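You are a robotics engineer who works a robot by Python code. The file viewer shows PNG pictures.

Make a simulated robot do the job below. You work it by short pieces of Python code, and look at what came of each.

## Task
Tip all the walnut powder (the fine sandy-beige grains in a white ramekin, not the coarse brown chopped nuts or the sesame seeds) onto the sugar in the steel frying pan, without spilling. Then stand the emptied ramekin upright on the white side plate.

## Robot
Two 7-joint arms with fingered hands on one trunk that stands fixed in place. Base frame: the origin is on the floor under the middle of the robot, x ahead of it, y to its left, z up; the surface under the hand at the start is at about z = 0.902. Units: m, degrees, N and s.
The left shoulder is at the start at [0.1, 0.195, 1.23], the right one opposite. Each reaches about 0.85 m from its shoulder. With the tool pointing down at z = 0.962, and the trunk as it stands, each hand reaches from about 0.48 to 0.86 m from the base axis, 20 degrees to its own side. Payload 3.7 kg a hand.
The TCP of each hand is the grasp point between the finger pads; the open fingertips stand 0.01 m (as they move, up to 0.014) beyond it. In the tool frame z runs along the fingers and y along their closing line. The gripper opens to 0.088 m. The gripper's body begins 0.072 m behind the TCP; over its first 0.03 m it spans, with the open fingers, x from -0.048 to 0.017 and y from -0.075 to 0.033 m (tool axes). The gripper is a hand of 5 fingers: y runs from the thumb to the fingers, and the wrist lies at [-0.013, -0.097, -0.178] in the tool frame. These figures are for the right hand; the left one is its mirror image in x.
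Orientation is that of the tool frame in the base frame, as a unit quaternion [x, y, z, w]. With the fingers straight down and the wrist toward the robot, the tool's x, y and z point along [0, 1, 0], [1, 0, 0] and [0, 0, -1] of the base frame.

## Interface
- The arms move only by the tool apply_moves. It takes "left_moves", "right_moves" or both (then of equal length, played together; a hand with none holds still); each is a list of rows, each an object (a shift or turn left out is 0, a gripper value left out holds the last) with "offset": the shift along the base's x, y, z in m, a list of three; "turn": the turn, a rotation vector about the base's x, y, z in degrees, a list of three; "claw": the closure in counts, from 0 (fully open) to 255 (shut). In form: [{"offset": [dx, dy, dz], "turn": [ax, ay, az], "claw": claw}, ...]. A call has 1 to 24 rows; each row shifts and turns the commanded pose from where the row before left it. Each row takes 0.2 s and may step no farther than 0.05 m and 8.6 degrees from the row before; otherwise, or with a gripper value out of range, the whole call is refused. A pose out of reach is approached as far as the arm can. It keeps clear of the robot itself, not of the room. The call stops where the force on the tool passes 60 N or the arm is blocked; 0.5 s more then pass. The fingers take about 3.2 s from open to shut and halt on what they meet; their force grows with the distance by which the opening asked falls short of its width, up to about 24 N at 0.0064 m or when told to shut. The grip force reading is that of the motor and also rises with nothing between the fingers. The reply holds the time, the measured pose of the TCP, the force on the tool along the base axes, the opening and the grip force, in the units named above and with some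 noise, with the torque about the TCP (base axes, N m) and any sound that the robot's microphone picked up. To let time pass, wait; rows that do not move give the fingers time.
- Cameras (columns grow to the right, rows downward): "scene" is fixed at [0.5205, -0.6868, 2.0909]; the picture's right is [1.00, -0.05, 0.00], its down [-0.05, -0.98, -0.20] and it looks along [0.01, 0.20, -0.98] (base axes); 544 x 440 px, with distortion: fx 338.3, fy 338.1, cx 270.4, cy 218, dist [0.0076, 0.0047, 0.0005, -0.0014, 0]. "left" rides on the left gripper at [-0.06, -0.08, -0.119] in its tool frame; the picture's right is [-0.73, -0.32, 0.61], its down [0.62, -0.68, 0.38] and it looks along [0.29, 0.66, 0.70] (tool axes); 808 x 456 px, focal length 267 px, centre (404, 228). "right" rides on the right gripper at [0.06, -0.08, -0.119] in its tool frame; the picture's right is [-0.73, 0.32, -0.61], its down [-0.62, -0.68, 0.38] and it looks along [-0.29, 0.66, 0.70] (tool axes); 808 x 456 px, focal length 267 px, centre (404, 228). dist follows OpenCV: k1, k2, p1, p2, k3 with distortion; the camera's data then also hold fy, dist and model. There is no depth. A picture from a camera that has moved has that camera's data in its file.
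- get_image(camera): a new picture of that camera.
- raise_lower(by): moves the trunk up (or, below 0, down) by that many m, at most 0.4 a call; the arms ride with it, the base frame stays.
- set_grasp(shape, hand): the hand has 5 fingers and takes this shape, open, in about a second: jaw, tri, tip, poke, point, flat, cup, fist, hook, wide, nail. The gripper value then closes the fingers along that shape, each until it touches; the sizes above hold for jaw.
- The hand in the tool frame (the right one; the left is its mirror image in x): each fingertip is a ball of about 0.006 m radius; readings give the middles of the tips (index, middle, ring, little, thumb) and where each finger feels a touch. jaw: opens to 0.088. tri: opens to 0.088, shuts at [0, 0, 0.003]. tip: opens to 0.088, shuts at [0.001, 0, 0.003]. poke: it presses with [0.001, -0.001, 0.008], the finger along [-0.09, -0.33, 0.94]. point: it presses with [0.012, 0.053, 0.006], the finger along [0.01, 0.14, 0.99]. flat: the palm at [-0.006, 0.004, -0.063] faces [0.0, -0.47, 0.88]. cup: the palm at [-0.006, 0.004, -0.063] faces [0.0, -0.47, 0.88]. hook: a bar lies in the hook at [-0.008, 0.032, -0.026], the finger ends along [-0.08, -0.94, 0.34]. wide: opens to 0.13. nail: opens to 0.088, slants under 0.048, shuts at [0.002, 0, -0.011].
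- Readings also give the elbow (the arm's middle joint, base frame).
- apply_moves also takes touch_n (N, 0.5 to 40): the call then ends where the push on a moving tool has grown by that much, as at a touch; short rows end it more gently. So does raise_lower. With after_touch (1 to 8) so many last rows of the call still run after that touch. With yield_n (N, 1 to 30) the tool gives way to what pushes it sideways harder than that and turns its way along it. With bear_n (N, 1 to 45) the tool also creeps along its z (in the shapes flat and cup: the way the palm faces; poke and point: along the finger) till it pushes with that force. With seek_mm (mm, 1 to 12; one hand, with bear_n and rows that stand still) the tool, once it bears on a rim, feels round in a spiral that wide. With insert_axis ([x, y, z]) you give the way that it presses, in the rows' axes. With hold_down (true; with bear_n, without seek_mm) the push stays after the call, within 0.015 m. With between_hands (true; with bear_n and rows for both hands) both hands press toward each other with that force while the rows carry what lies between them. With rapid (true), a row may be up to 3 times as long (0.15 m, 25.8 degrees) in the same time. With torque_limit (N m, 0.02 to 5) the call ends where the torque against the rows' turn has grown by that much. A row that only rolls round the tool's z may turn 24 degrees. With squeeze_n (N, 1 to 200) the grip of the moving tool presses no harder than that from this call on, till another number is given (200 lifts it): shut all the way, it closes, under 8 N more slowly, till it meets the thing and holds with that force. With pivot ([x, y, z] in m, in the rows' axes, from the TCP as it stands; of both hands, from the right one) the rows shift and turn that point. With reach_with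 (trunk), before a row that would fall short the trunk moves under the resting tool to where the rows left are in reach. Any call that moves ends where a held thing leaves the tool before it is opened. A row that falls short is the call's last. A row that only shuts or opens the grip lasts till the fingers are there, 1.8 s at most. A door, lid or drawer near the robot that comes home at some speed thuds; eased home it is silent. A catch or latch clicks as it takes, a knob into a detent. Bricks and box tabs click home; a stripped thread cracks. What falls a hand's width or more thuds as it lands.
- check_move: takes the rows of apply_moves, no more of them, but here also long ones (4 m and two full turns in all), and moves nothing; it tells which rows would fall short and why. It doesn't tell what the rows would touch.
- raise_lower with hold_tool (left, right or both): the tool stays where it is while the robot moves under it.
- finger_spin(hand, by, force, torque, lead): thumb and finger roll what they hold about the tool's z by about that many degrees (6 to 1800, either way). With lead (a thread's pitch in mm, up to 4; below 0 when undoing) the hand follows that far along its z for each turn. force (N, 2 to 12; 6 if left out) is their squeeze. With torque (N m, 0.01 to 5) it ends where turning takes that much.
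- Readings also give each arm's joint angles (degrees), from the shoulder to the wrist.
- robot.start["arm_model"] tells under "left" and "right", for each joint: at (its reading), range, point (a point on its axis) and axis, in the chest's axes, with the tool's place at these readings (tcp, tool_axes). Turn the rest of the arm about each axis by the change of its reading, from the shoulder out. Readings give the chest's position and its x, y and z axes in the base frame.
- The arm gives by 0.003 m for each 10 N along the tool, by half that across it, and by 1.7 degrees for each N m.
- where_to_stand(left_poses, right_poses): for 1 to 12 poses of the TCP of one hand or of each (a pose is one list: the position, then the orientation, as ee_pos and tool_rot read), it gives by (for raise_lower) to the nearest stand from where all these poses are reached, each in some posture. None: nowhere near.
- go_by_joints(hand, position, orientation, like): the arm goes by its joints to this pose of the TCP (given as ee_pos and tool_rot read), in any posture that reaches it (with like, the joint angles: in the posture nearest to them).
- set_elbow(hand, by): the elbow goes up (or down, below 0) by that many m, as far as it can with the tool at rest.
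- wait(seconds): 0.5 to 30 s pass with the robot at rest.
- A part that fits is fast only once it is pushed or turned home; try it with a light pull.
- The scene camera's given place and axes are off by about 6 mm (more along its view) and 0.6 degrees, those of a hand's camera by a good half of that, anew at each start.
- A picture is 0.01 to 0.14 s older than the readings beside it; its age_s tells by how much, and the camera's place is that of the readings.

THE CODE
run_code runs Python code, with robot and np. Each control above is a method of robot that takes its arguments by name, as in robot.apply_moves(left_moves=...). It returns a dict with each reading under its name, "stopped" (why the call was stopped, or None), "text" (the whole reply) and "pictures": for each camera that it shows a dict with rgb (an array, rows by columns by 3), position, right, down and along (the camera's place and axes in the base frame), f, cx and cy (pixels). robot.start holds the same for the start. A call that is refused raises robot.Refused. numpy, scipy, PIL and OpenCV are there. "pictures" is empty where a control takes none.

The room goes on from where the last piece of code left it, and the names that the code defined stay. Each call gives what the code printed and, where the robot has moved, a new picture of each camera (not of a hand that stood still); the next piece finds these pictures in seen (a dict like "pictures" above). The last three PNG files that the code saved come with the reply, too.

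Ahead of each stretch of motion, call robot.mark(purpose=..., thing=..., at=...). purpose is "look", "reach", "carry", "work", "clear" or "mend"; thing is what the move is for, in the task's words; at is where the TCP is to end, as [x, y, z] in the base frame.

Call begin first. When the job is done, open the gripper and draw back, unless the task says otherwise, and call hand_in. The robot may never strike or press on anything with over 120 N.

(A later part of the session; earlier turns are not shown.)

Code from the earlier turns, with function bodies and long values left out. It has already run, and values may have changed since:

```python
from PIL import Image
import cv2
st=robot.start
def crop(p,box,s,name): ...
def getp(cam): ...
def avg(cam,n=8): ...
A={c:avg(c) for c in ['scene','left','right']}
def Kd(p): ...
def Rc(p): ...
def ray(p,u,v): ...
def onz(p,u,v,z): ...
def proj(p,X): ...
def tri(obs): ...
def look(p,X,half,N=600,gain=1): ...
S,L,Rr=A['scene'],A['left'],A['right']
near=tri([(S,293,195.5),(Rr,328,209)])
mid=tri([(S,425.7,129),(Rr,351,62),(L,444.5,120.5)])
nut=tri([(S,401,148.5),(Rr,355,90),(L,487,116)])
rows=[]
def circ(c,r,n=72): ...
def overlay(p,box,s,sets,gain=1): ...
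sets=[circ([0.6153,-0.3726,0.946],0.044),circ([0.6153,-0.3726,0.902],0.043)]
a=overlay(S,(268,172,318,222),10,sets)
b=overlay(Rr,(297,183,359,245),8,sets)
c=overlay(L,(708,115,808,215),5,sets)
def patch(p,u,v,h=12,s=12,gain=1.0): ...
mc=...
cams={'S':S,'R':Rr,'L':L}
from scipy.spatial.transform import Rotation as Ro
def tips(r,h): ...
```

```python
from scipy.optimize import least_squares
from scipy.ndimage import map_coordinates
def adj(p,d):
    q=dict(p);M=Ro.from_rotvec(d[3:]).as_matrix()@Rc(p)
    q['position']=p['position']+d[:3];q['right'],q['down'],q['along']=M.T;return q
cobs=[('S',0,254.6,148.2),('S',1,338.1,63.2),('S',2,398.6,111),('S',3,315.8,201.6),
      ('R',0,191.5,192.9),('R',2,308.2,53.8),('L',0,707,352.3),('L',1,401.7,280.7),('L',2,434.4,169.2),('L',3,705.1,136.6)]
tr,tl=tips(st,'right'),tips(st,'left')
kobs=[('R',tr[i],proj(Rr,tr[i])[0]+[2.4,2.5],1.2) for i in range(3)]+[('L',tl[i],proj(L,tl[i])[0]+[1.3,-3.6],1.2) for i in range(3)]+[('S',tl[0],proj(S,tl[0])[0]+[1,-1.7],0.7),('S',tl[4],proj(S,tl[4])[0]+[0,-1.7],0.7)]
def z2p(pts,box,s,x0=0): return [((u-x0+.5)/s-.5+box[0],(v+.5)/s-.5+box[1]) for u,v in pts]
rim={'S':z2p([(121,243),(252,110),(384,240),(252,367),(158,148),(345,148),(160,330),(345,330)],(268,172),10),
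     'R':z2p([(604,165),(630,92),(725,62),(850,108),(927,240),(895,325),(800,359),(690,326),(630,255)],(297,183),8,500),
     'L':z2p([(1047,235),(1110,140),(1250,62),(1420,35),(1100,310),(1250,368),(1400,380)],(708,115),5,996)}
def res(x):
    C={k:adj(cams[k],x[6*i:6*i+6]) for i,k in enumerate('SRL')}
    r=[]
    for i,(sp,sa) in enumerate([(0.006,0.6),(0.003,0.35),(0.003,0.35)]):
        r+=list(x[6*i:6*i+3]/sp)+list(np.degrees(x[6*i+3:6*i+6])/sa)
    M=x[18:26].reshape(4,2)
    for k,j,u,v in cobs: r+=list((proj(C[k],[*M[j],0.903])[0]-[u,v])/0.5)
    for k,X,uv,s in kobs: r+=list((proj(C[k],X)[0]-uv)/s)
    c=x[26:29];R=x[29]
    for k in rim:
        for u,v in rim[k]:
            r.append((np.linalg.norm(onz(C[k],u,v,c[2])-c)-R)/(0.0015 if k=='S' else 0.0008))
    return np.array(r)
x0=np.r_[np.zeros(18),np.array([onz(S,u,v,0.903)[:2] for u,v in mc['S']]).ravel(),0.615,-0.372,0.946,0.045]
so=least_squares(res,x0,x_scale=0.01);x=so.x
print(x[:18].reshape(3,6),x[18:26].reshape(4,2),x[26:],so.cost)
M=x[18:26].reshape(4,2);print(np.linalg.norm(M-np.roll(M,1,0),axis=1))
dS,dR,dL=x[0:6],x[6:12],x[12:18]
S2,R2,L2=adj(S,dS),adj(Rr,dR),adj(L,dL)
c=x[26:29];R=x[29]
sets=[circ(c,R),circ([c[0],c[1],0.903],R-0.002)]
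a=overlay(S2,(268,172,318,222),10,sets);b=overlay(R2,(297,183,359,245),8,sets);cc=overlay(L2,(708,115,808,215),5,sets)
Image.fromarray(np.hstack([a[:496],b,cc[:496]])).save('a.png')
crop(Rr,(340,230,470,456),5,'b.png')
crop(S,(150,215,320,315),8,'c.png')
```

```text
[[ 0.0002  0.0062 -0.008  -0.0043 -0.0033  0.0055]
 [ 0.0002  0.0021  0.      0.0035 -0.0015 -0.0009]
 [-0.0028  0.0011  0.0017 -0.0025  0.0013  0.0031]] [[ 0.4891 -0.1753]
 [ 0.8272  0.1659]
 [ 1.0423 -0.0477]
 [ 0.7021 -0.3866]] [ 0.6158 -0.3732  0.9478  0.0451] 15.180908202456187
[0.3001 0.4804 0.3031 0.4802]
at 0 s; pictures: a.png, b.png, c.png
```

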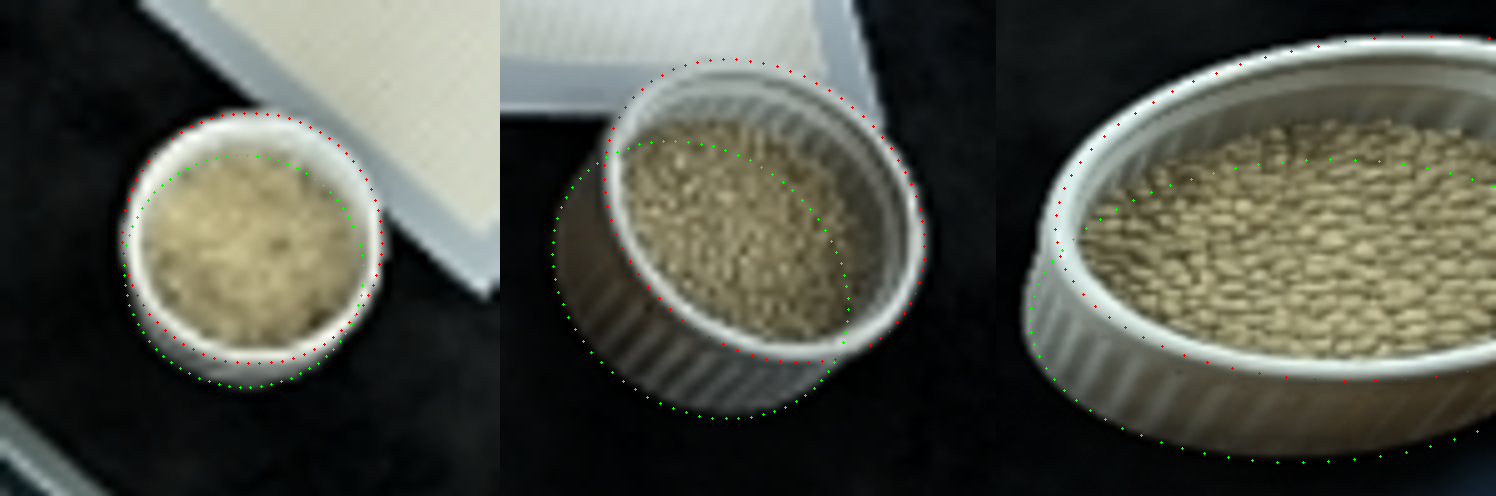

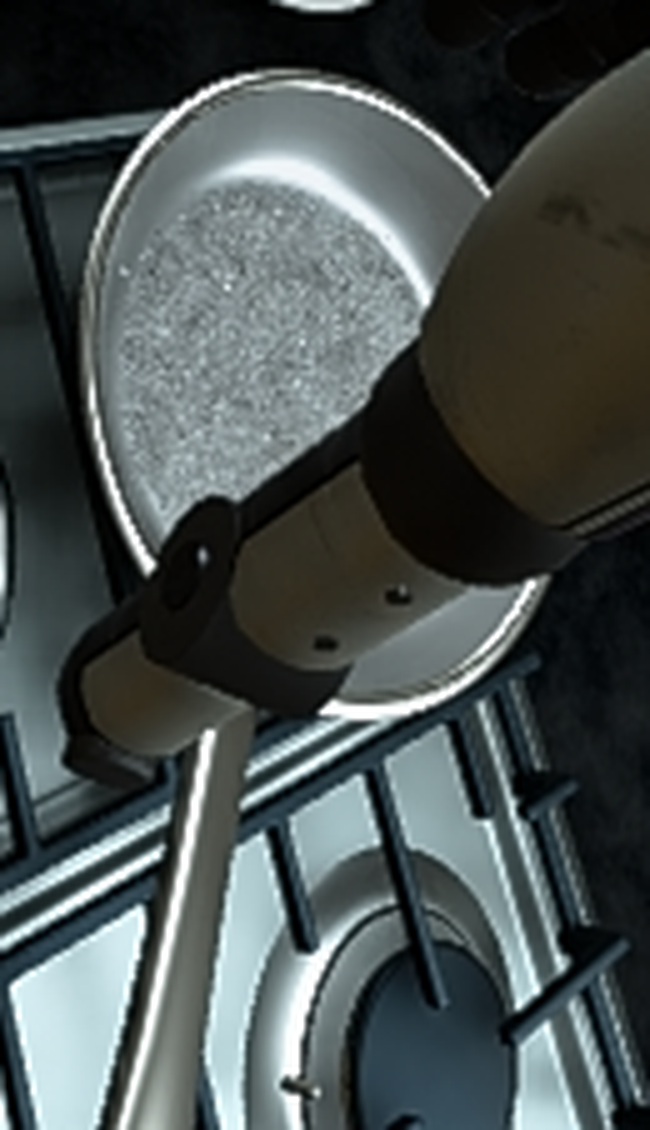

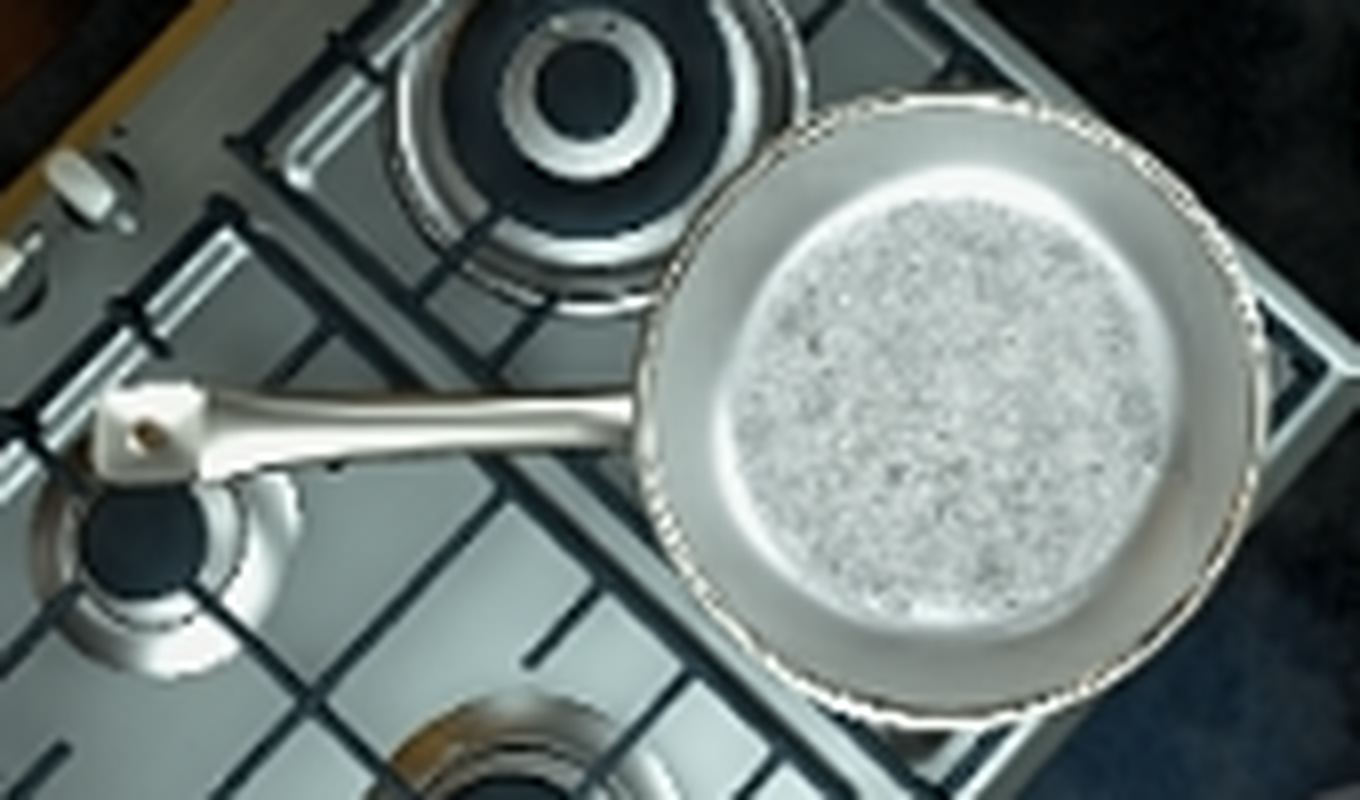

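```python
def fitc(obs,x0):
    def f(x):
        return [np.linalg.norm(onz(p,u,v,x[2])-x[:3])-x[3] for p,pts in obs for u,v in pts]
    s=least_squares(f,x0);return s.x,np.abs(s.fun).max()
pan=fitc([(S2,z2p([(634,410),(950,92),(1270,410),(950,730),(728,185),(1178,185),(1176,637),(727,637)],(150,215),8)),
          (R2,z2p([(80,340),(108,200),(185,100),(290,68),(400,105),(485,185),(100,480),(140,570),(370,720),(470,690),(540,590)],(340,230),5))],[0.52,-0.6,1,0.12]);print('pan',pan)
sug=fitc([(S2,z2p([(735,410),(950,197),(1163,410),(950,622),(800,260),(1100,260),(1100,560),(800,560)],(150,215),8)),
          (R2,z2p([(118,340),(140,250),(190,200),(260,180),(340,215),(410,295),(122,430),(155,510)],(340,230),5))],[0.52,-0.6,0.96,0.09]);print('sugar',sug)
print('handle end',tri([(S2,*z2p([(200,430)],(150,215),8)[0]),(R2,*z2p([(150,1125)],(340,230),5)[0])]))
for u,v in [(222,750),(190,930),(152,1125)]:
    uu,vv=z2p([(u,v)],(340,230),5)[0]
    best=min(((abs(proj(S2,onz(R2,uu,vv,z))[0][1]-267.7),z) for z in np.arange(0.95,1.15,0.001)))
    print(onz(R2,uu,vv,best[1]),proj(S2,onz(R2,uu,vv,best[1])))
def blob(p,seed,th):
    g=np.asarray(p['rgb']).mean(2).astype(np.float32);G=cv2.resize(g,None,fx=4,fy=4,interpolation=cv2.INTER_CUBIC)
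    n,lab=cv2.connectedComponents((G>th).astype(np.uint8));m=(lab==lab[seed[1]*4,seed[0]*4]).astype(np.uint8)
    cs,_=cv2.findContours(m,cv2.RETR_EXTERNAL,cv2.CHAIN_APPROX_NONE)
    return (max(cs,key=len)[:,0]+.5)/4-.5
bs=blob(S,(349,230),110)[::20];br=blob(Rr,(394,200),100)[::20];bl=blob(L,(720,50),110)[::50]
br=br[~((br[:,0]>408)&(br[:,1]>203))];bl=bl[(bl[:,0]<805)&(bl[:,1]>2)]
plate=fitc([(S2,bs),(R2,br),(L2,bl)],[0.8,-0.5,0.92,0.1]);print('plate',plate)
print('hob corners',onz(S2,219.5,170,0.905),onz(S2,323,261.5,0.905))
print('grate corner',tri([(S2,228,183),(R2,221,275)]))
crop(L,(610,0,808,120),6,'a.png')
im=np.clip((np.asarray(S['rgb'])-190)*4,0,255);crop({'rgb':im},(312,195,386,267),10,'b.png')
im=np.clip((np.asarray(L['rgb'])-170)*3,0,255);crop({'rgb':im},(610,0,808,120),6,'c.png')
```

```text
pan (array([ 0.5218, -0.6122,  0.9941,  0.1272]), np.float64(0.0027718973970892458))
sugar (array([ 0.5214, -0.6104,  0.9515,  0.0876]), np.float64(0.002579210310759944))
handle end (array([ 0.2567, -0.6062,  1.0504]), [array([ 6.2, -2.7]), array([ 0.7, 20.2])])
[ 0.3726 -0.6146  0.992 ] [[221.8964 267.7496]]
[ 0.3204 -0.6128  1.012 ] [[204.3059 267.592 ]]
[ 0.275  -0.6118  1.027 ] [[188.6289 267.6608]]
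plate (array([ 0.8058, -0.4988,  0.921 ,  0.0999]), np.float64(0.002233805335507877))
hob corners [ 0.3574 -0.2547  0.905 ] [ 0.7107 -0.6033  0.905 ]
grate corner (array([ 0.3922, -0.3098,  0.9295]), [array([ 0.5, -1. ]), array([0.9, 2.4])])
at 0 s; pictures: a.png, b.png, c.png
```

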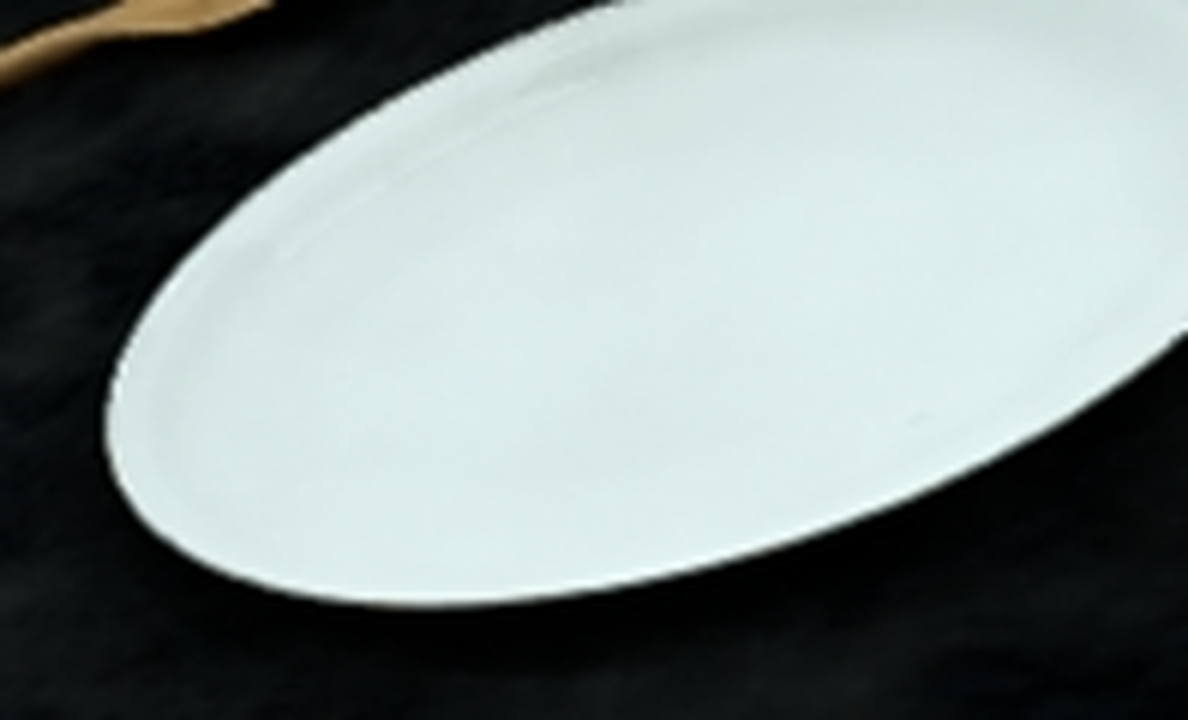

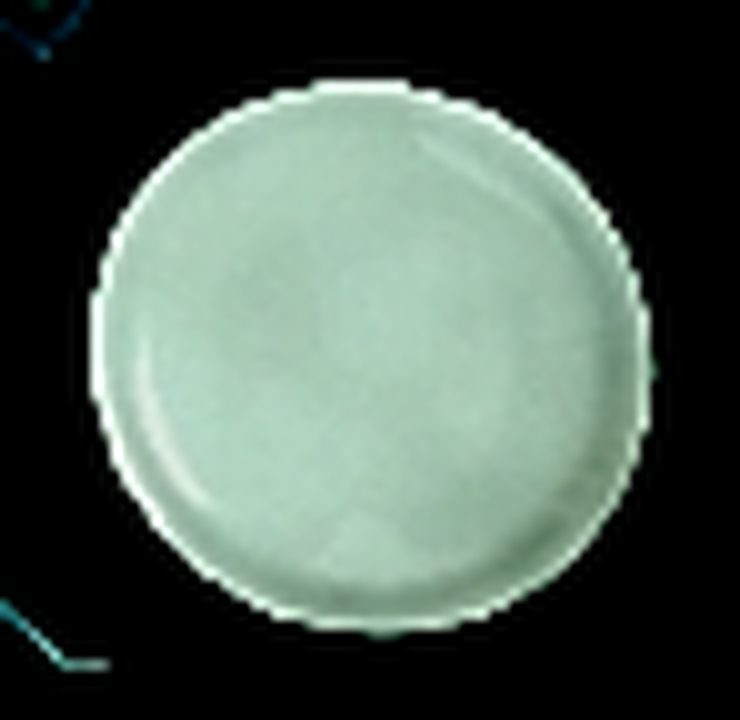

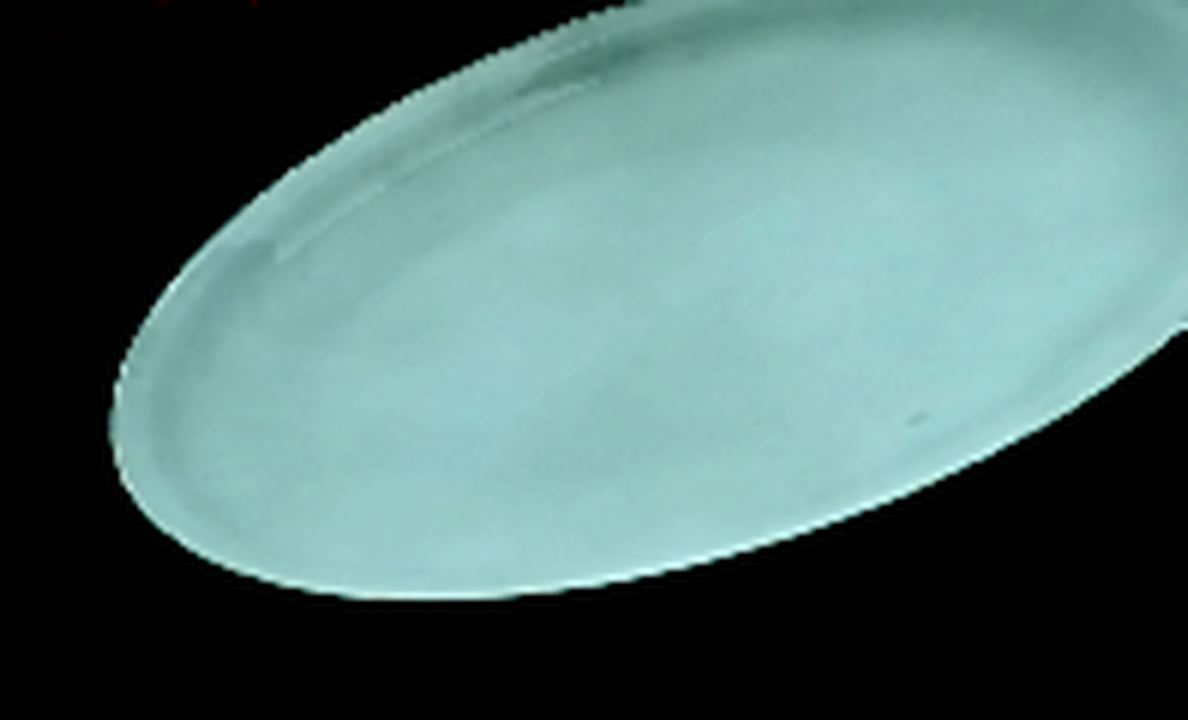

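```python
am=st['arm_model']['right']
q0=np.array(am['at']);lim=np.array(am['range']);PT=np.array(am['point']);AX=np.array(am['axis']);AX/=np.linalg.norm(AX,axis=1)[:,None]
CH=np.array(st['chest position']);CA=np.array(st['chest axes']).T
TA=np.array(am['tool_axes']).T
def rod(a,t):
    K=np.array([[0,-a[2],a[1]],[a[2],0,-a[0]],[-a[1],a[0],0]]);return np.eye(3)+np.sin(t)*K+(1-np.cos(t))*K@K
def fk(q):
    M=CA.copy();t=CH.copy();pts=[];axs=[]
    for i in range(7):
        pts.append(M@PT[i]+t);axs.append(M@AX[i])
        Ri=rod(AX[i],np.radians(q[i]-q0[i]));t=t+M@(PT[i]-Ri@PT[i]);M=M@Ri
    return M@np.array(am['tcp'])+t,M@TA,np.array(pts),np.array(axs)
print(fk(q0)[:3])
def ik(p,Rm,q,n=30,pull=0.0):
    q=q.copy()
    for it in range(n):
        pp,RR,pts,axs=fk(q)
        e=np.r_[p-pp,0.3*Ro.from_matrix(Rm@RR.T).as_rotvec()]
        J=np.vstack([np.cross(axs,pp-pts).T,0.3*axs.T])
        Ji=J.T@np.linalg.inv(J@J.T+1e-5*np.eye(6));dq=Ji@e
        if it==0 and pull:
            s=(q-lim.mean(1))/(np.diff(lim)[:,0]/2);dq+=(np.eye(7)-Ji@J)@(-pull*s**3)
        q=np.clip(q+np.degrees(dq),lim[:,0],lim[:,1])
        if it>0 and np.linalg.norm(e)<1e-4:break
    return q,np.linalg.norm(e)
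UP=np.array([0,0,1.])
def hv(a): return np.array([np.cos(np.radians(a)),np.sin(np.radians(a)),0])
def gR(psi,th,roll=0):
    h=hv(psi);t=np.radians(th);z=np.sin(t)*h-np.cos(t)*UP;xx=np.cos(t)*h+np.sin(t)*UP
    return rod(h,-np.radians(roll))@np.stack([xx,np.cross(z,xx),z],1)
RAM=np.array([0.6158,-0.3732,0.902]);PAN=np.array([0.5217,-0.6115,0.994]);PL=np.array([0.8058,-0.4988,0.91])
def seg(a,b,n):
    rv=Ro.from_matrix(b[1]@a[1].T).as_rotvec()
    return [(a[0]+(b[0]-a[0])*s,Ro.from_rotvec(rv*s).as_matrix()@a[1]) for s in np.arange(1,n+1)/n]
pose0=(np.array(st['right_ee_pos']),Ro.from_quat(st['right_tool_rot']).as_matrix())
np.set_printoptions(precision=3,suppress=True,linewidth=170)
for psi,psp in [(0,0),(15,15),(30,30),(45,45),(30,0)]:
    G=(RAM+[0,0,0.03],gR(psi,52,5));keys=[('pre',(G[0]-0.05*G[1][:,2]+[0,0,0.05],G[1])),('g',G),('lift',(G[0]+[0,0,0.12],G[1]))]
    d=hv(psp);ax=np.cross(UP,d)
    for t,zl in [(0,1.07),(45,1.03),(90,1.01),(120,1.02),(140,1.04)]:
        T=rod(ax,np.radians(t));lip=np.array([PAN[0],PAN[1],zl]);keys.append((t,(lip-T@(0.045*d+0.018*UP),T@gR(psp,52,5))))
    keys+= [keys[5],keys[3],('pl',(PL+[0,0,0.03],gR(psi,52,5)))]
    q=q0.copy();cur=pose0;print('psi',psi,psp)
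    for nm,k in keys:
        em=0
        for p_,R_ in seg(cur,k,12): q,e=ik(p_,R_,q,pull=0.05);em=max(em,e)
        cur=k;f=fk(q);print('  ',nm,np.round(q),round(em,4),'elb',f[2][3],'wr',f[2][5])
# thumb and index outline in the tool frame
def to_tool_plane(p,pose,u,v,x):
    o=pose[1].T@(p['position']-pose[0]);r=pose[1].T@ray(p,u,v);return o+r*(x-o[0])/r[0]
for nm,u,v,xx in [('tip',363,372,0),('IP',387,352,0),('MCP',432,324,0),('meta',475,285,0),('base',515,262,0),('itip',417,220,.005),('iDIP',428,214,.005),('iPIP',443,207,.005),('iMCP',488,193,.006)]:
    print(nm,to_tool_plane(R2,pose0,u,v,xx))
```

```text
(array([ 0.34  , -0.4115,  1.3062]), array([[-0.0004,  1.0001, -0.0006],
       [ 1.    ,  0.0004,  0.    ],
       [ 0.    , -0.0006, -1.0001]]), array([[ 0.1007, -0.1247,  1.23  ],
       [ 0.1008, -0.1947,  1.23  ],
       [ 0.1021, -0.294 ,  1.2194],
       [ 0.1187, -0.5283,  1.2215],
       [ 0.1635, -0.5134,  1.3127],
       [ 0.2432, -0.4242,  1.4841],
       [ 0.2762, -0.4242,  1.44  ]]))
psi 0 0
   pre [ 22.  42. -15. 123. -13. -93. 124.] 0.0001 elb [ 0.182 -0.413  0.99 ] wr [ 0.429 -0.265  1.103]
   g [ 21.  33. -15. 107. -22. -79. 126.] 0.0 elb [ 0.184 -0.368  0.957] wr [ 0.468 -0.268  1.023]
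   lift [ 30.  31.  -8. 117. -17. -93. 109.] 0.0 elb [ 0.229 -0.362  0.971] wr [ 0.468 -0.268  1.143]
   0 [ -4.  42.  41. 115.  16. -67.  92.] 0.0 elb [ 0.068 -0.431  0.996] wr [ 0.329 -0.506  1.143]
   45 [  16.   71.   10.  100.   31. -100.   84.] 0.0 elb [ 0.141 -0.511  1.129] wr [ 0.437 -0.506  1.218]
   90 [  86.   60.  -71.   60.   33. -115.   58.] 0.0134 elb [ 0.288 -0.469  1.194] wr [ 0.594 -0.506  1.203]
   120 [-66. 147. -66.  78.  21.  63. 172.] 1.0116 elb [ 0.36  -0.399  1.283] wr [ 0.321 -0.675  1.15 ]
   140 [-66. 147. -34.  27. -43.  93. 172.] 0.4155 elb [ 0.369 -0.39   1.273] wr [ 0.592 -0.599  1.233]
   90 [  65.   24.   24.   60.  118.  106. -166.] 0.9292 elb [ 0.364 -0.34   1.083] wr [ 0.594 -0.506  1.203]
   0 [  64.   -1.   79.  115.  164.   75. -172.] 0.0549 elb [ 0.376 -0.217  1.042] wr [ 0.327 -0.505  1.144]
   pl [ 80.   0.  91.  38.  77.  12. -93.] 0.0436 elb [ 0.414 -0.226  1.119] wr [ 0.658 -0.394  1.031]
psi 15 15
   pre [ 12.  35.   4. 124.  -3. -75. 103.] 0.0 elb [ 0.143 -0.387  0.96 ] wr [ 0.407 -0.317  1.103]
   g [ 14.  27.  -0. 110. -13. -61. 104.] 0.0 elb [ 0.152 -0.344  0.935] wr [ 0.446 -0.31   1.023]
   lift [ 24.  29.   3. 120.  -4. -80.  94.] 0.0 elb [ 0.204 -0.359  0.958] wr [ 0.446 -0.31   1.143]
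   0 [ -5.  43.  48. 107.  38. -57.  70.] 0.0 elb [ 0.062 -0.437  1.003] wr [ 0.308 -0.56   1.143]
   45 [ -0.  73.  24. 100.  39. -87.  72.] 0.0 elb [ 0.113 -0.517  1.143] wr [ 0.412 -0.532  1.218]
   90 [  65.   61.  -39.   73.   16. -115.   41.] 0.0001 elb [ 0.262 -0.475  1.146] wr [ 0.565 -0.491  1.203]
   120 [  84.   46.  -70.   43.    9. -115.   24.] 0.0091 elb [ 0.345 -0.415  1.171] wr [ 0.648 -0.469  1.151]
   140 [ 90.  17. -77.   2.  -3. -97.  10.] 0.2302 elb [ 0.423 -0.266  1.18 ] wr [ 0.707 -0.376  1.125]
   90 [  73.   64.  -54.   73.   25. -113.   47.] 0.0099 elb [ 0.258 -0.484  1.171] wr [ 0.565 -0.491  1.203]
   0 [ 70. 109. -85. 107.  10. -25. 156.] 0.0001 elb [ 0.031 -0.519  1.273] wr [ 0.308 -0.56   1.143]
   pl [ 75.  43. -78.  42.  15. -28. 138.] 0.0 elb [ 0.344 -0.398  1.124] wr [ 0.636 -0.435  1.031]
psi 30 30
   pre [ 10.  33.  15. 120.  17. -63.  81.] 0.0 elb [ 0.13  -0.381  0.954] wr [ 0.4   -0.373  1.103]
   g [ 12.  25.   9. 108.   9. -50.  79.] 0.0 elb [ 0.14  -0.341  0.932] wr [ 0.435 -0.356  1.023]
   lift [ 21.  31.  11. 118.  15. -70.  80.] 0.0 elb [ 0.187 -0.373  0.96 ] wr [ 0.435 -0.356  1.143]
   0 [ -3.  47.  50.  95.  62. -55.  44.] 0.0 elb [ 0.071 -0.453  1.02 ] wr [ 0.302 -0.617  1.143]
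   45 [ -7.  72.  32.  96.  46. -76.  55.] 0.0 elb [ 0.1   -0.517  1.14 ] wr [ 0.395 -0.563  1.218]
   90 [-36. 123.  14.  83.  69. -76.  65.] 0.0001 elb [ 0.257 -0.468  1.341] wr [ 0.532 -0.484  1.203]
   120 [-55. 141.  15.  66.  74. -88.  50.] 0.0 elb [ 0.35  -0.4    1.316] wr [ 0.607 -0.441  1.151]
   140 [-66. 147.  16.  55.  70. -96.  36.] 0.0006 elb [ 0.383 -0.369  1.274] wr [ 0.637 -0.424  1.108]
   90 [-38. 120.  20.  83.  65. -80.  63.] 0.0 elb [ 0.25  -0.477  1.328] wr [ 0.532 -0.484  1.203]
   0 [ -3.  46.  51.  95.  62. -56.  44.] 0.0001 elb [ 0.074 -0.451  1.018] wr [ 0.302 -0.617  1.143]
   pl [ 61.  29.  -2.  34.  35. -25.  44.] 0.0001 elb [ 0.346 -0.355  1.07 ] wr [ 0.625 -0.482  1.031]
psi 45 45
   pre [ 10.  36.  20. 112.  41. -56.  59.] 0.0 elb [ 0.131 -0.4    0.968] wr [ 0.407 -0.429  1.103]
   g [ 12.  30.  12. 103.  35. -45.  56.] 0.0 elb [ 0.14  -0.366  0.946] wr [ 0.437 -0.403  1.023]
   lift [ 20.  37.  14. 113.  37. -63.  64.] 0.0 elb [ 0.177 -0.399  0.977] wr [ 0.437 -0.403  1.143]
   0 [  4.  52.  48.  80.  81. -63.  19.] 0.0 elb [ 0.102 -0.471  1.041] wr [ 0.311 -0.674  1.143]
   45 [ -5.  71.  34.  90.  55. -70.  33.] 0.0 elb [ 0.102 -0.515  1.134] wr [ 0.387 -0.597  1.218]
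   90 [-28. 116.  12.  90.  58. -70.  57.] 0.0 elb [ 0.219 -0.49   1.333] wr [ 0.499 -0.486  1.203]
   120 [-46. 135.  13.  83.  60. -83.  53.] 0.0 elb [ 0.317 -0.424  1.341] wr [ 0.56  -0.424  1.151]
   140 [-55. 143.  12.  77.  58. -92.  46.] 0.0001 elb [ 0.359 -0.388  1.318] wr [ 0.585 -0.4    1.108]
   90 [-30. 114.  16.  90.  56. -72.  56.] 0.0 elb [ 0.215 -0.495  1.323] wr [ 0.499 -0.486  1.203]
   0 [  5.  51.  49.  80.  80. -64.  19.] 0.0 elb [ 0.106 -0.468  1.038] wr [ 0.311 -0.674  1.143]
   pl [ 170.  147.  108.    2.  145. -115. -172.] 1.183 elb [ 0.01  -0.352  0.95 ] wr [-0.079 -0.535  0.718]
psi 30 0
   pre [ 10.  33.  15. 120.  17. -63.  81.] 0.0 elb [ 0.13  -0.381  0.954] wr [ 0.4   -0.373  1.103]
   g [ 12.  25.   9. 108.   9. -50.  79.] 0.0 elb [ 0.14  -0.341  0.932] wr [ 0.435 -0.356  1.023]
   lift [ 21.  31.  11. 118.  15. -70.  80.] 0.0 elb [ 0.187 -0.373  0.96 ] wr [ 0.435 -0.356  1.143]
   0 [  5.  34.  43. 115.  14. -69.  81.] 0.0 elb [ 0.1   -0.399  0.965] wr [ 0.329 -0.506  1.143]
   45 [  22.   60.   15.  100.   19. -106.   73.] 0.0 elb [ 0.163 -0.485  1.077] wr [ 0.437 -0.506  1.218]
   90 [  85.   60.  -70.   60.   33. -115.   57.] 0.0153 elb [ 0.288 -0.469  1.192] wr [ 0.594 -0.506  1.203]
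   120 [-66. 147. -66.  78.  21.  63. 172.] 1.0116 elb [ 0.36  -0.399  1.283] wr [ 0.321 -0.675  1.15 ]
   140 [-66. 147. -34.  27. -43.  93. 172.] 0.4155 elb [ 0.369 -0.39   1.273] wr [ 0.592 -0.599  1.233]
   90 [  65.   24.   24.   60.  118.  106. -166.] 0.9292 elb [ 0.364 -0.34   1.083] wr [ 0.594 -0.506  1.203]
   0 [  64.   -1.   79.  115.  164.   75. -172.] 0.0549 elb [ 0.376 -0.217  1.042] wr [ 0.327 -0.505  1.144]
   pl [  73.   11.   73.   35.  164.   32. -172.] 0.0682 elb [ 0.392 -0.287  1.096] wr [ 0.624 -0.481  1.031]
tip [ 0.    -0.051  0.   ]
IP [ 0.    -0.043 -0.014]
MCP [ 0.    -0.034 -0.039]
meta [-0.    -0.02  -0.058]
base [ 0.    -0.016 -0.075]
itip [0.005 0.049 0.002]
iDIP [ 0.005  0.047 -0.01 ]
iPIP [ 0.005  0.044 -0.025]
iMCP [ 0.006  0.028 -0.062]
at 0 s; pictures: none, as the robot has not moved
```

```python
def rows_of(cur,poses,claw=None):
    out=[]
    for p_,R_ in poses:
        r={'offset':[float(v) for v in p_-cur[0]],'turn':[float(v) for v in np.degrees(Ro.from_matrix(R_@cur[1].T).as_rotvec())]}
        if claw is not None:r['claw']=claw
        out.append(r);cur=(p_,R_)
    return out
TH,RL=54,6
def plan(psi,psp,psl):
    G=(RAM+[0,0,0.03]-0.004*hv(psi),gR(psi,TH,RL));keys=[('pre',(G[0]-0.06*G[1][:,2]+[0,0,0.04],G[1])),('g',G),('lift',(G[0]+[0,0,0.12],G[1]))]
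    d=hv(psp);ax=np.cross(UP,d)
    for t,zl in [(0,1.07),(45,1.03),(90,1.01),(120,1.02),(140,1.04)]:
        T=rod(ax,np.radians(t));lip=np.array([PAN[0],PAN[1],zl]);keys.append((t,(lip-T@(0.049*d+0.018*UP),T@gR(psp,TH,RL))))
    keys+= [keys[5],keys[3],('apl',(PL+[0,0,0.1]-0.004*hv(psl),gR(psl,TH,RL))),('pl',(PL+[0,0,0.025]-0.004*hv(psl),gR(psl,TH,RL)))]
    return keys
for a in [(25,35,10),(25,45,10),(30,55,10)]:
    ks=plan(*a);r=robot.check_move(right_moves=rows_of(pose0,[k for _,k in ks]));print(a,{k:v for k,v in r.items() if k!='pictures'})
rng=np.random.default_rng(0)
def sols(pose,n=120):
    out=[]
    for i in range(n):
        q=np.array([rng.uniform(-40,100),rng.uniform(10,130),rng.uniform(-80,60),rng.uniform(40,120),rng.uniform(-40,100),rng.uniform(-100,-30),rng.uniform(0,130)])
        q,e=ik(*pose,q,n=25)
        if e<5e-4 and q[5]<0: out.append((fk(q)[2][3],q))
    return sorted(out,key=lambda s:s[0][2])
for nm,k in plan(25,45,10):
    s=sols(k,60);print(nm,len(s))
    for j in np.linspace(0,len(s)-1,4).astype(int): print('    ',s[j][0],np.round(s[j][1]))
print('edge',onz(S2,375,3,0.902),onz(S2,0,377,0.902))
```

```text
(25, 35, 10) {'stopped': None, 'text': 'every row is in reach\nright fingertips at the last pose, as now bent (base frame): [[0.813, -0.547, 0.942], [0.806, -0.55, 0.931], [0.796, -0.553, 0.921], [0.775, -0.555, 0.92], [0.792, -0.451, 0.929]]', 'every row is in reach': '', 'right fingertips at the last pose, as now bent (base frame)': [[0.813, -0.547, 0.942], [0.806, -0.55, 0.931], [0.796, -0.553, 0.921], [0.775, -0.555, 0.92], [0.792, -0.451, 0.929]]}
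(25, 45, 10) {'stopped': None, 'text': 'every row is in reach\nright fingertips at the last pose, as now bent (base frame): [[0.813, -0.547, 0.942], [0.806, -0.55, 0.931], [0.796, -0.553, 0.921], [0.775, -0.555, 0.92], [0.792, -0.451, 0.929]]', 'every row is in reach': '', 'right fingertips at the last pose, as now bent (base frame)': [[0.813, -0.547, 0.942], [0.806, -0.55, 0.931], [0.796, -0.553, 0.921], [0.775, -0.555, 0.92], [0.792, -0.451, 0.929]]}
(30, 55, 10) {'stopped': None, 'text': 'every row is in reach\nright fingertips at the last pose, as now bent (base frame): [[0.813, -0.547, 0.942], [0.806, -0.55, 0.931], [0.796, -0.553, 0.921], [0.775, -0.555, 0.92], [0.792, -0.451, 0.929]]', 'every row is in reach': '', 'right fingertips at the last pose, as now bent (base frame)': [[0.813, -0.547, 0.942], [0.806, -0.55, 0.931], [0.796, -0.553, 0.921], [0.775, -0.555, 0.92], [0.792, -0.451, 0.929]]}
pre 44
     [ 0.167 -0.243  0.906] [ 17.   6.  29. 123.  10. -67.  55.]
     [ 0.107 -0.39   0.959] [  5.  35.  13. 123.   9. -61.  92.]
     [ 0.141 -0.524  1.186] [ 32.  84. -46. 123.  -0. -56. 156.]
     [ 0.42  -0.098  1.251] [107. -21. 125. 123.  -5. -73. -55.]
g 42
     [ 0.18  -0.198  0.905] [ 19.  -2.  28. 109.   6. -51.  49.]
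     [ 0.262 -0.09   0.957] [ 37. -22.  54. 109.   9. -55.  13.]
     [ 0.158 -0.479  1.065] [ 20.  61. -30. 109.  -7. -52. 141.]
     [ 0.368 -0.376  1.316] [ -56.  147.   -1.  109.   -6.  -63. -131.]
lift 55
     [ 0.247 -0.203  0.93 ] [ 31.  -1.  29. 120.   2. -73.  48.]
     [ 0.164 -0.441  1.014] [ 18.  48.  -1. 120.  10. -67. 106.]
     [ 0.182 -0.517  1.194] [ 72.  80. -77. 120.  10. -59. 149.]
     [ 0.308 -0.379  1.416] [ -32.  147.   -8.  120.   -1.  -53. -138.]
0 37
     [ 0.189 -0.424  1.004] [ 27.  39.  59.  79.  60. -83.  10.]
     [ 0.076 -0.483  1.064] [ -6.  56.  47.  79.  92. -54.  18.]
     [ 0.046 -0.51   1.133] [-30.  67.  48.  79. 116. -37.  12.]
     [ 0.309 -0.437  1.328] [-51. 138. -56.  79. -65. -78. -70.]
45 43
     [ 0.246 -0.409  1.019] [ 40.  36.  46.  90.  17. -96.  -4.]
     [ 0.105 -0.508  1.114] [ -0.  67.  35.  90.  54. -72.  29.]
     [ 0.08  -0.528  1.217] [-66.  81.  76.  90.  70. -52.  41.]
     [ 0.183 -0.463  1.411] [ -8. 129. -37.  90. 159.  -5.  -0.]
90 52
     [ 0.244 -0.428  1.038] [  39.   43.   12.   91.   -8. -100.   -3.]
     [ 0.187 -0.514  1.181] [ 57.  77. -42.  91.  31. -92.  33.]
     [ 0.196 -0.509  1.29 ] [-34. 107.  29.  91.  51. -77.  50.]
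     [ 0.296 -0.385  1.423] [-30. 147. -21.  91.  81. -36.  71.]
120 52
     [ 0.332 -0.282  1.006] [ 51.  13.  26.  84. -63. -79. -33.]
     [ 0.254 -0.474  1.13 ] [  60.   60.  -44.   84.   -0. -107.   11.]
     [ 0.257 -0.488  1.195] [  86.   66.  -83.   84.   19. -105.   25.]
     [ 0.32  -0.412  1.357] [-43. 139.   7.  84.  64. -78.  55.]
140 49
     [ 0.325 -0.284  0.998] [ 49.  14.  19.  78. -77. -76. -33.]
     [ 0.284 -0.461  1.143] [  71.   57.  -65.   78.   -7. -111.    5.]
     [ 0.322 -0.441  1.275] [ -63.  129.   39.   78.   38. -103.   34.]
     [ 0.364 -0.373  1.333] [-53. 147.   6.  78.  64. -87.  48.]
90 53
     [ 0.325 -0.319  1.016] [ 51.  19.  34.  91. -36. -89. -30.]
     [ 0.19  -0.507  1.152] [ 45.  72. -25.  91.  26. -95.  27.]
     [ 0.198 -0.507  1.299] [-32. 108.  24.  91.  52. -75.  51.]
     [ 0.294 -0.387  1.423] [-29. 147. -21.  91.  81. -37.  71.]
0 28
     [ 0.186 -0.426  1.004] [ 27.  39.  59.  79.  61. -82.  10.]
     [ 0.12  -0.457  1.024] [ 10.  48.  51.  79.  77. -67.  16.]
     [ 0.048 -0.508  1.126] [ 153.  114. -132.   79.  113.  -39.   13.]
     [ 0.194 -0.491  1.354] [161.  59. 134.  79. -96. -51. -75.]
apl 38
     [ 0.355 -0.301  1.041] [ 58.  17.  16.  55. -17. -41.  79.]
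     [ 0.335 -0.358  1.056] [ 57.  30. -11.  55.  -6. -44. 100.]
     [ 0.328 -0.419  1.133] [ 74.  47. -65.  55.  12. -43. 133.]
     [ 0.362 -0.403  1.237] [ 106.   42. -138.   55.   29.  -33.  172.]
pl 36
     [ 0.351 -0.3    1.035] [ 57.  17.  16.  43. -23. -29.  87.]
     [ 0.337 -0.342  1.046] [ 56.  27. -12.  43. -14. -32. 108.]
     [ 0.334 -0.371  1.068] [ 60.  35. -35.  43.  -6. -34. 124.]
     [ 0.383 -0.369  1.19 ] [  97.   34. -147.   43.   26.  -28. -171.]
edge [1.002 0.435 0.902] [-0.353 -0.923  0.902]
at 0 s; pictures: scene
```

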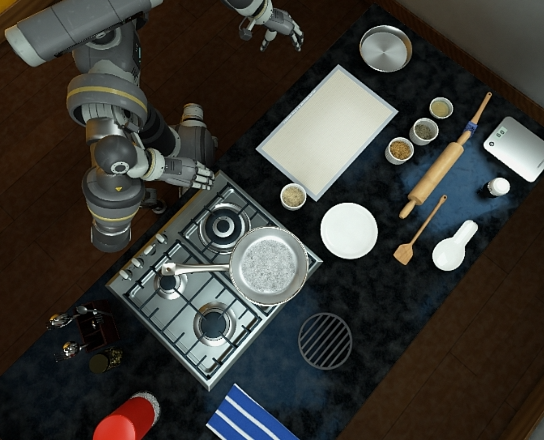

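```python
PSI=28
G=(RAM+[0,0,0.03]-0.004*hv(PSI),gR(PSI,TH,RL))
PRE=(G[0]-0.06*G[1][:,2]+[0,0,0.04],G[1])
s=[a for a in sols(PRE,200) if a[1][1]<88 and a[0][1]<-0.4 and abs(a[1][0])<60 and abs(a[1][4])<100]
for a in s[::6]:print(a[0],np.round(a[1]))
qpre=min(s,key=lambda a:abs(a[0][2]-1.13))[1];print(PRE,qpre)
for t in np.linspace(0,1,11):
    f=fk(q0+(qpre-q0)*t);print(f[0],f[2][3],f[2][5])
```

```text
[ 0.102 -0.404  0.969] [  4.  38.  14. 122.  14. -58.  91.]
[ 0.097 -0.433  0.996] [  2.  45.  11. 122.  12. -56. 100.]
[ 0.096 -0.45   1.014] [  0.  49.   9. 122.  11. -55. 106.]
[ 0.097 -0.481  1.057] [ -1.  59.   4. 122.   9. -53. 118.]
[ 0.102 -0.497  1.087] [ -2.  65.   0. 122.   7. -52. 127.]
[ 0.107 -0.505  1.107] [ -2.  69.  -2. 122.   5. -52. 132.]
[ 0.117 -0.517  1.144] [  1.  76.  -9. 122.   3. -51. 142.]
[ 0.126 -0.522  1.168] [  7.  81. -18. 122.   1. -51. 149.]
[ 0.135 -0.525  1.189] [ 22.  85. -36. 122.  -0. -51. 154.]
[ 0.139 -0.525  1.198] [ 38.  86. -53. 122.  -1. -51. 157.]
[ 0.14  -0.525  1.2  ] [ 44.  86. -60. 122.  -1. -51. 158.]
[ 0.142 -0.525  1.204] [ 56.  87. -71. 122.  -1. -51. 159.]
(array([ 0.568, -0.395,  1.007]), array([[ 0.479,  0.467,  0.743],
       [ 0.351, -0.878,  0.326],
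       [ 0.805,  0.105, -0.585]])) [ -0.716  73.774  -6.16  122.277   3.926 -51.335 138.515]
[ 0.34  -0.411  1.306] [ 0.119 -0.528  1.221] [ 0.243 -0.424  1.484]
[ 0.385 -0.419  1.285] [ 0.122 -0.528  1.213] [ 0.28  -0.425  1.458]
[ 0.428 -0.429  1.26 ] [ 0.124 -0.527  1.205] [ 0.312 -0.424  1.427]
[ 0.465 -0.44   1.232] [ 0.126 -0.526  1.196] [ 0.341 -0.422  1.391]
[ 0.497 -0.45   1.202] [ 0.127 -0.525  1.187] [ 0.364 -0.419  1.353]
[ 0.524 -0.457  1.172] [ 0.127 -0.524  1.177] [ 0.382 -0.415  1.311]
[ 0.545 -0.459  1.141] [ 0.126 -0.522  1.168] [ 0.395 -0.409  1.268]
[ 0.561 -0.454  1.109] [ 0.124 -0.52   1.158] [ 0.401 -0.401  1.223]
[ 0.57  -0.442  1.076] [ 0.121 -0.518  1.149] [ 0.402 -0.393  1.178]
[ 0.573 -0.422  1.042] [ 0.117 -0.516  1.139] [ 0.396 -0.383  1.134]
[ 0.568 -0.395  1.007] [ 0.113 -0.513  1.13 ] [ 0.384 -0.372  1.091]
at 0 s; pictures: none, as the robot has not moved
```

```python
fl=lambda v:[float(a) for a in v]
robot.mark(purpose="reach",thing="white ramekin of walnut powder",at=fl(G[0]))
r=robot.set_grasp(shape="wide",hand="right")
r=robot.go_by_joints(hand="right",position=fl(PRE[0]),orientation=fl(Ro.from_matrix(PRE[1]).as_quat()),like=[-2,69,-2,122,5,-52,132])
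print(r['text'])
```

```text
time_s: 3.5
left_ee_pos: [0.5779, -0.0406, 1.2656]
left_tool_rot: [0.706, 0.708, 0.001, 0.0]
left_ft_force: [-0.3, -0.9, -0.1]
left_wrist_torque: [0.01, 0.01, 0.02]
left_opening: 0.0874
left_finger_force: 0.1
left_shape: jaw
left_fingertips: [[-0.0046, 0.0489, 0.0024], [0.0094, 0.0491, 0.0029], [0.0236, 0.05, 0.0001], [0.0365, 0.0485, -0.0161], [-0.0003, -0.0498, 0.0014]]
left_joint angles: [102.6, 8.1, -54.8, 91.4, 52.9, -115.2, 63.9]
left_elbow: [0.4322, 0.2179, 1.2627]
right_ee_pos: [0.5682, -0.3949, 1.0052]
right_tool_rot: [0.858, 0.238, 0.452, -0.064]
right_ft_force: [0.0, 0.2, 0.4]
right_wrist_torque: [-0.01, 0.02, 0.0]
right_opening: 0.1302
right_finger_force: 0.1
right_shape: wide
right_fingertips: [[0.0052, 0.0702, -0.0115], [-0.0084, 0.071, -0.0109], [-0.0232, 0.0719, -0.0139], [-0.0392, 0.0652, -0.0324], [-0.0001, -0.0711, -0.0126]]
right_joint angles: [-1.6, 65.3, 0.0, 122.3, 6.6, -52.3, 127.2]
right_elbow: [0.1034, -0.497, 1.087]
trunk travel left (down, up): [-0.249, 0.166]
chest position: [0.0811, 0.0003, 1.2333]
chest axes: [[0.9856, 0.0, -0.169], [0.0, 1.0, 0.0], [0.169, 0.0, 0.9856]]
at 4 s; pictures: scene, right
```

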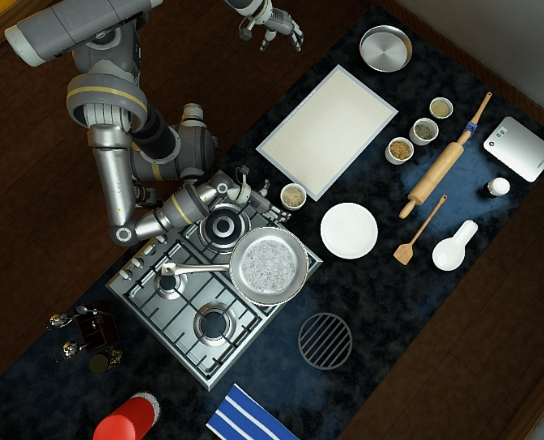

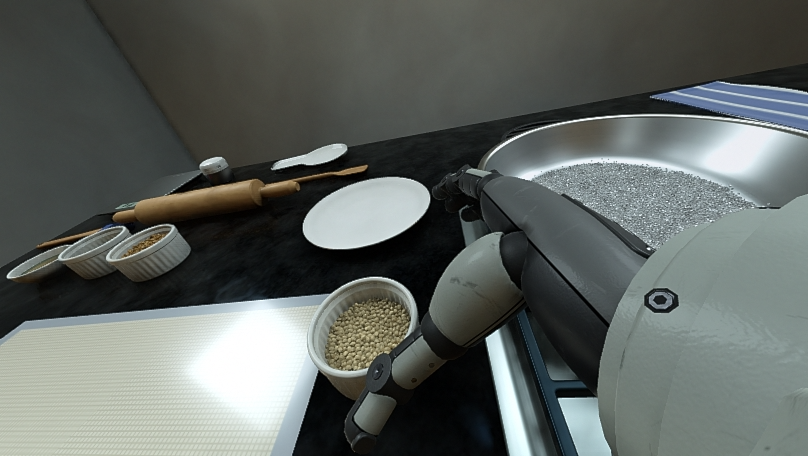

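```python
def pose_of(r): return (np.array(r['right_ee_pos']),Ro.from_quat(r['right_tool_rot']).as_matrix())
dRt=np.r_[pose0[1].T@dR[:3],pose0[1].T@dR[3:]]
def fixR(p,pose): return adj(p,np.r_[pose[1]@dRt[:3],pose[1]@dRt[3:]])
rpre=r;cur=pose_of(r)
H1raw=avg('right',4);H1=fixR(H1raw,cur)
sets=[circ(RAM+[0,0,0.046],0.045),circ(RAM,0.043),circ(PAN,0.127,200),circ([PL[0],PL[1],0.921],0.1,120),tips(r,'right'),circ([PAN[0],PAN[1],0.9515],0.0876,120)]
Image.fromarray(overlay(H1,(290,255,460,456),5,sets,1.2)).save('a.png')
Image.fromarray(overlay(H1,(280,90,808,290),3,sets,1.2)).save('b.png')
Sn=adj(avg('scene',4),dS)
Image.fromarray(overlay(Sn,(190,150,330,250),8,[circ(RAM+[0,0,0.046],0.045),tips(r,'right')],1.5)).save('c.png')
```

```text
at 4 s; pictures: a.png, b.png, c.png
```

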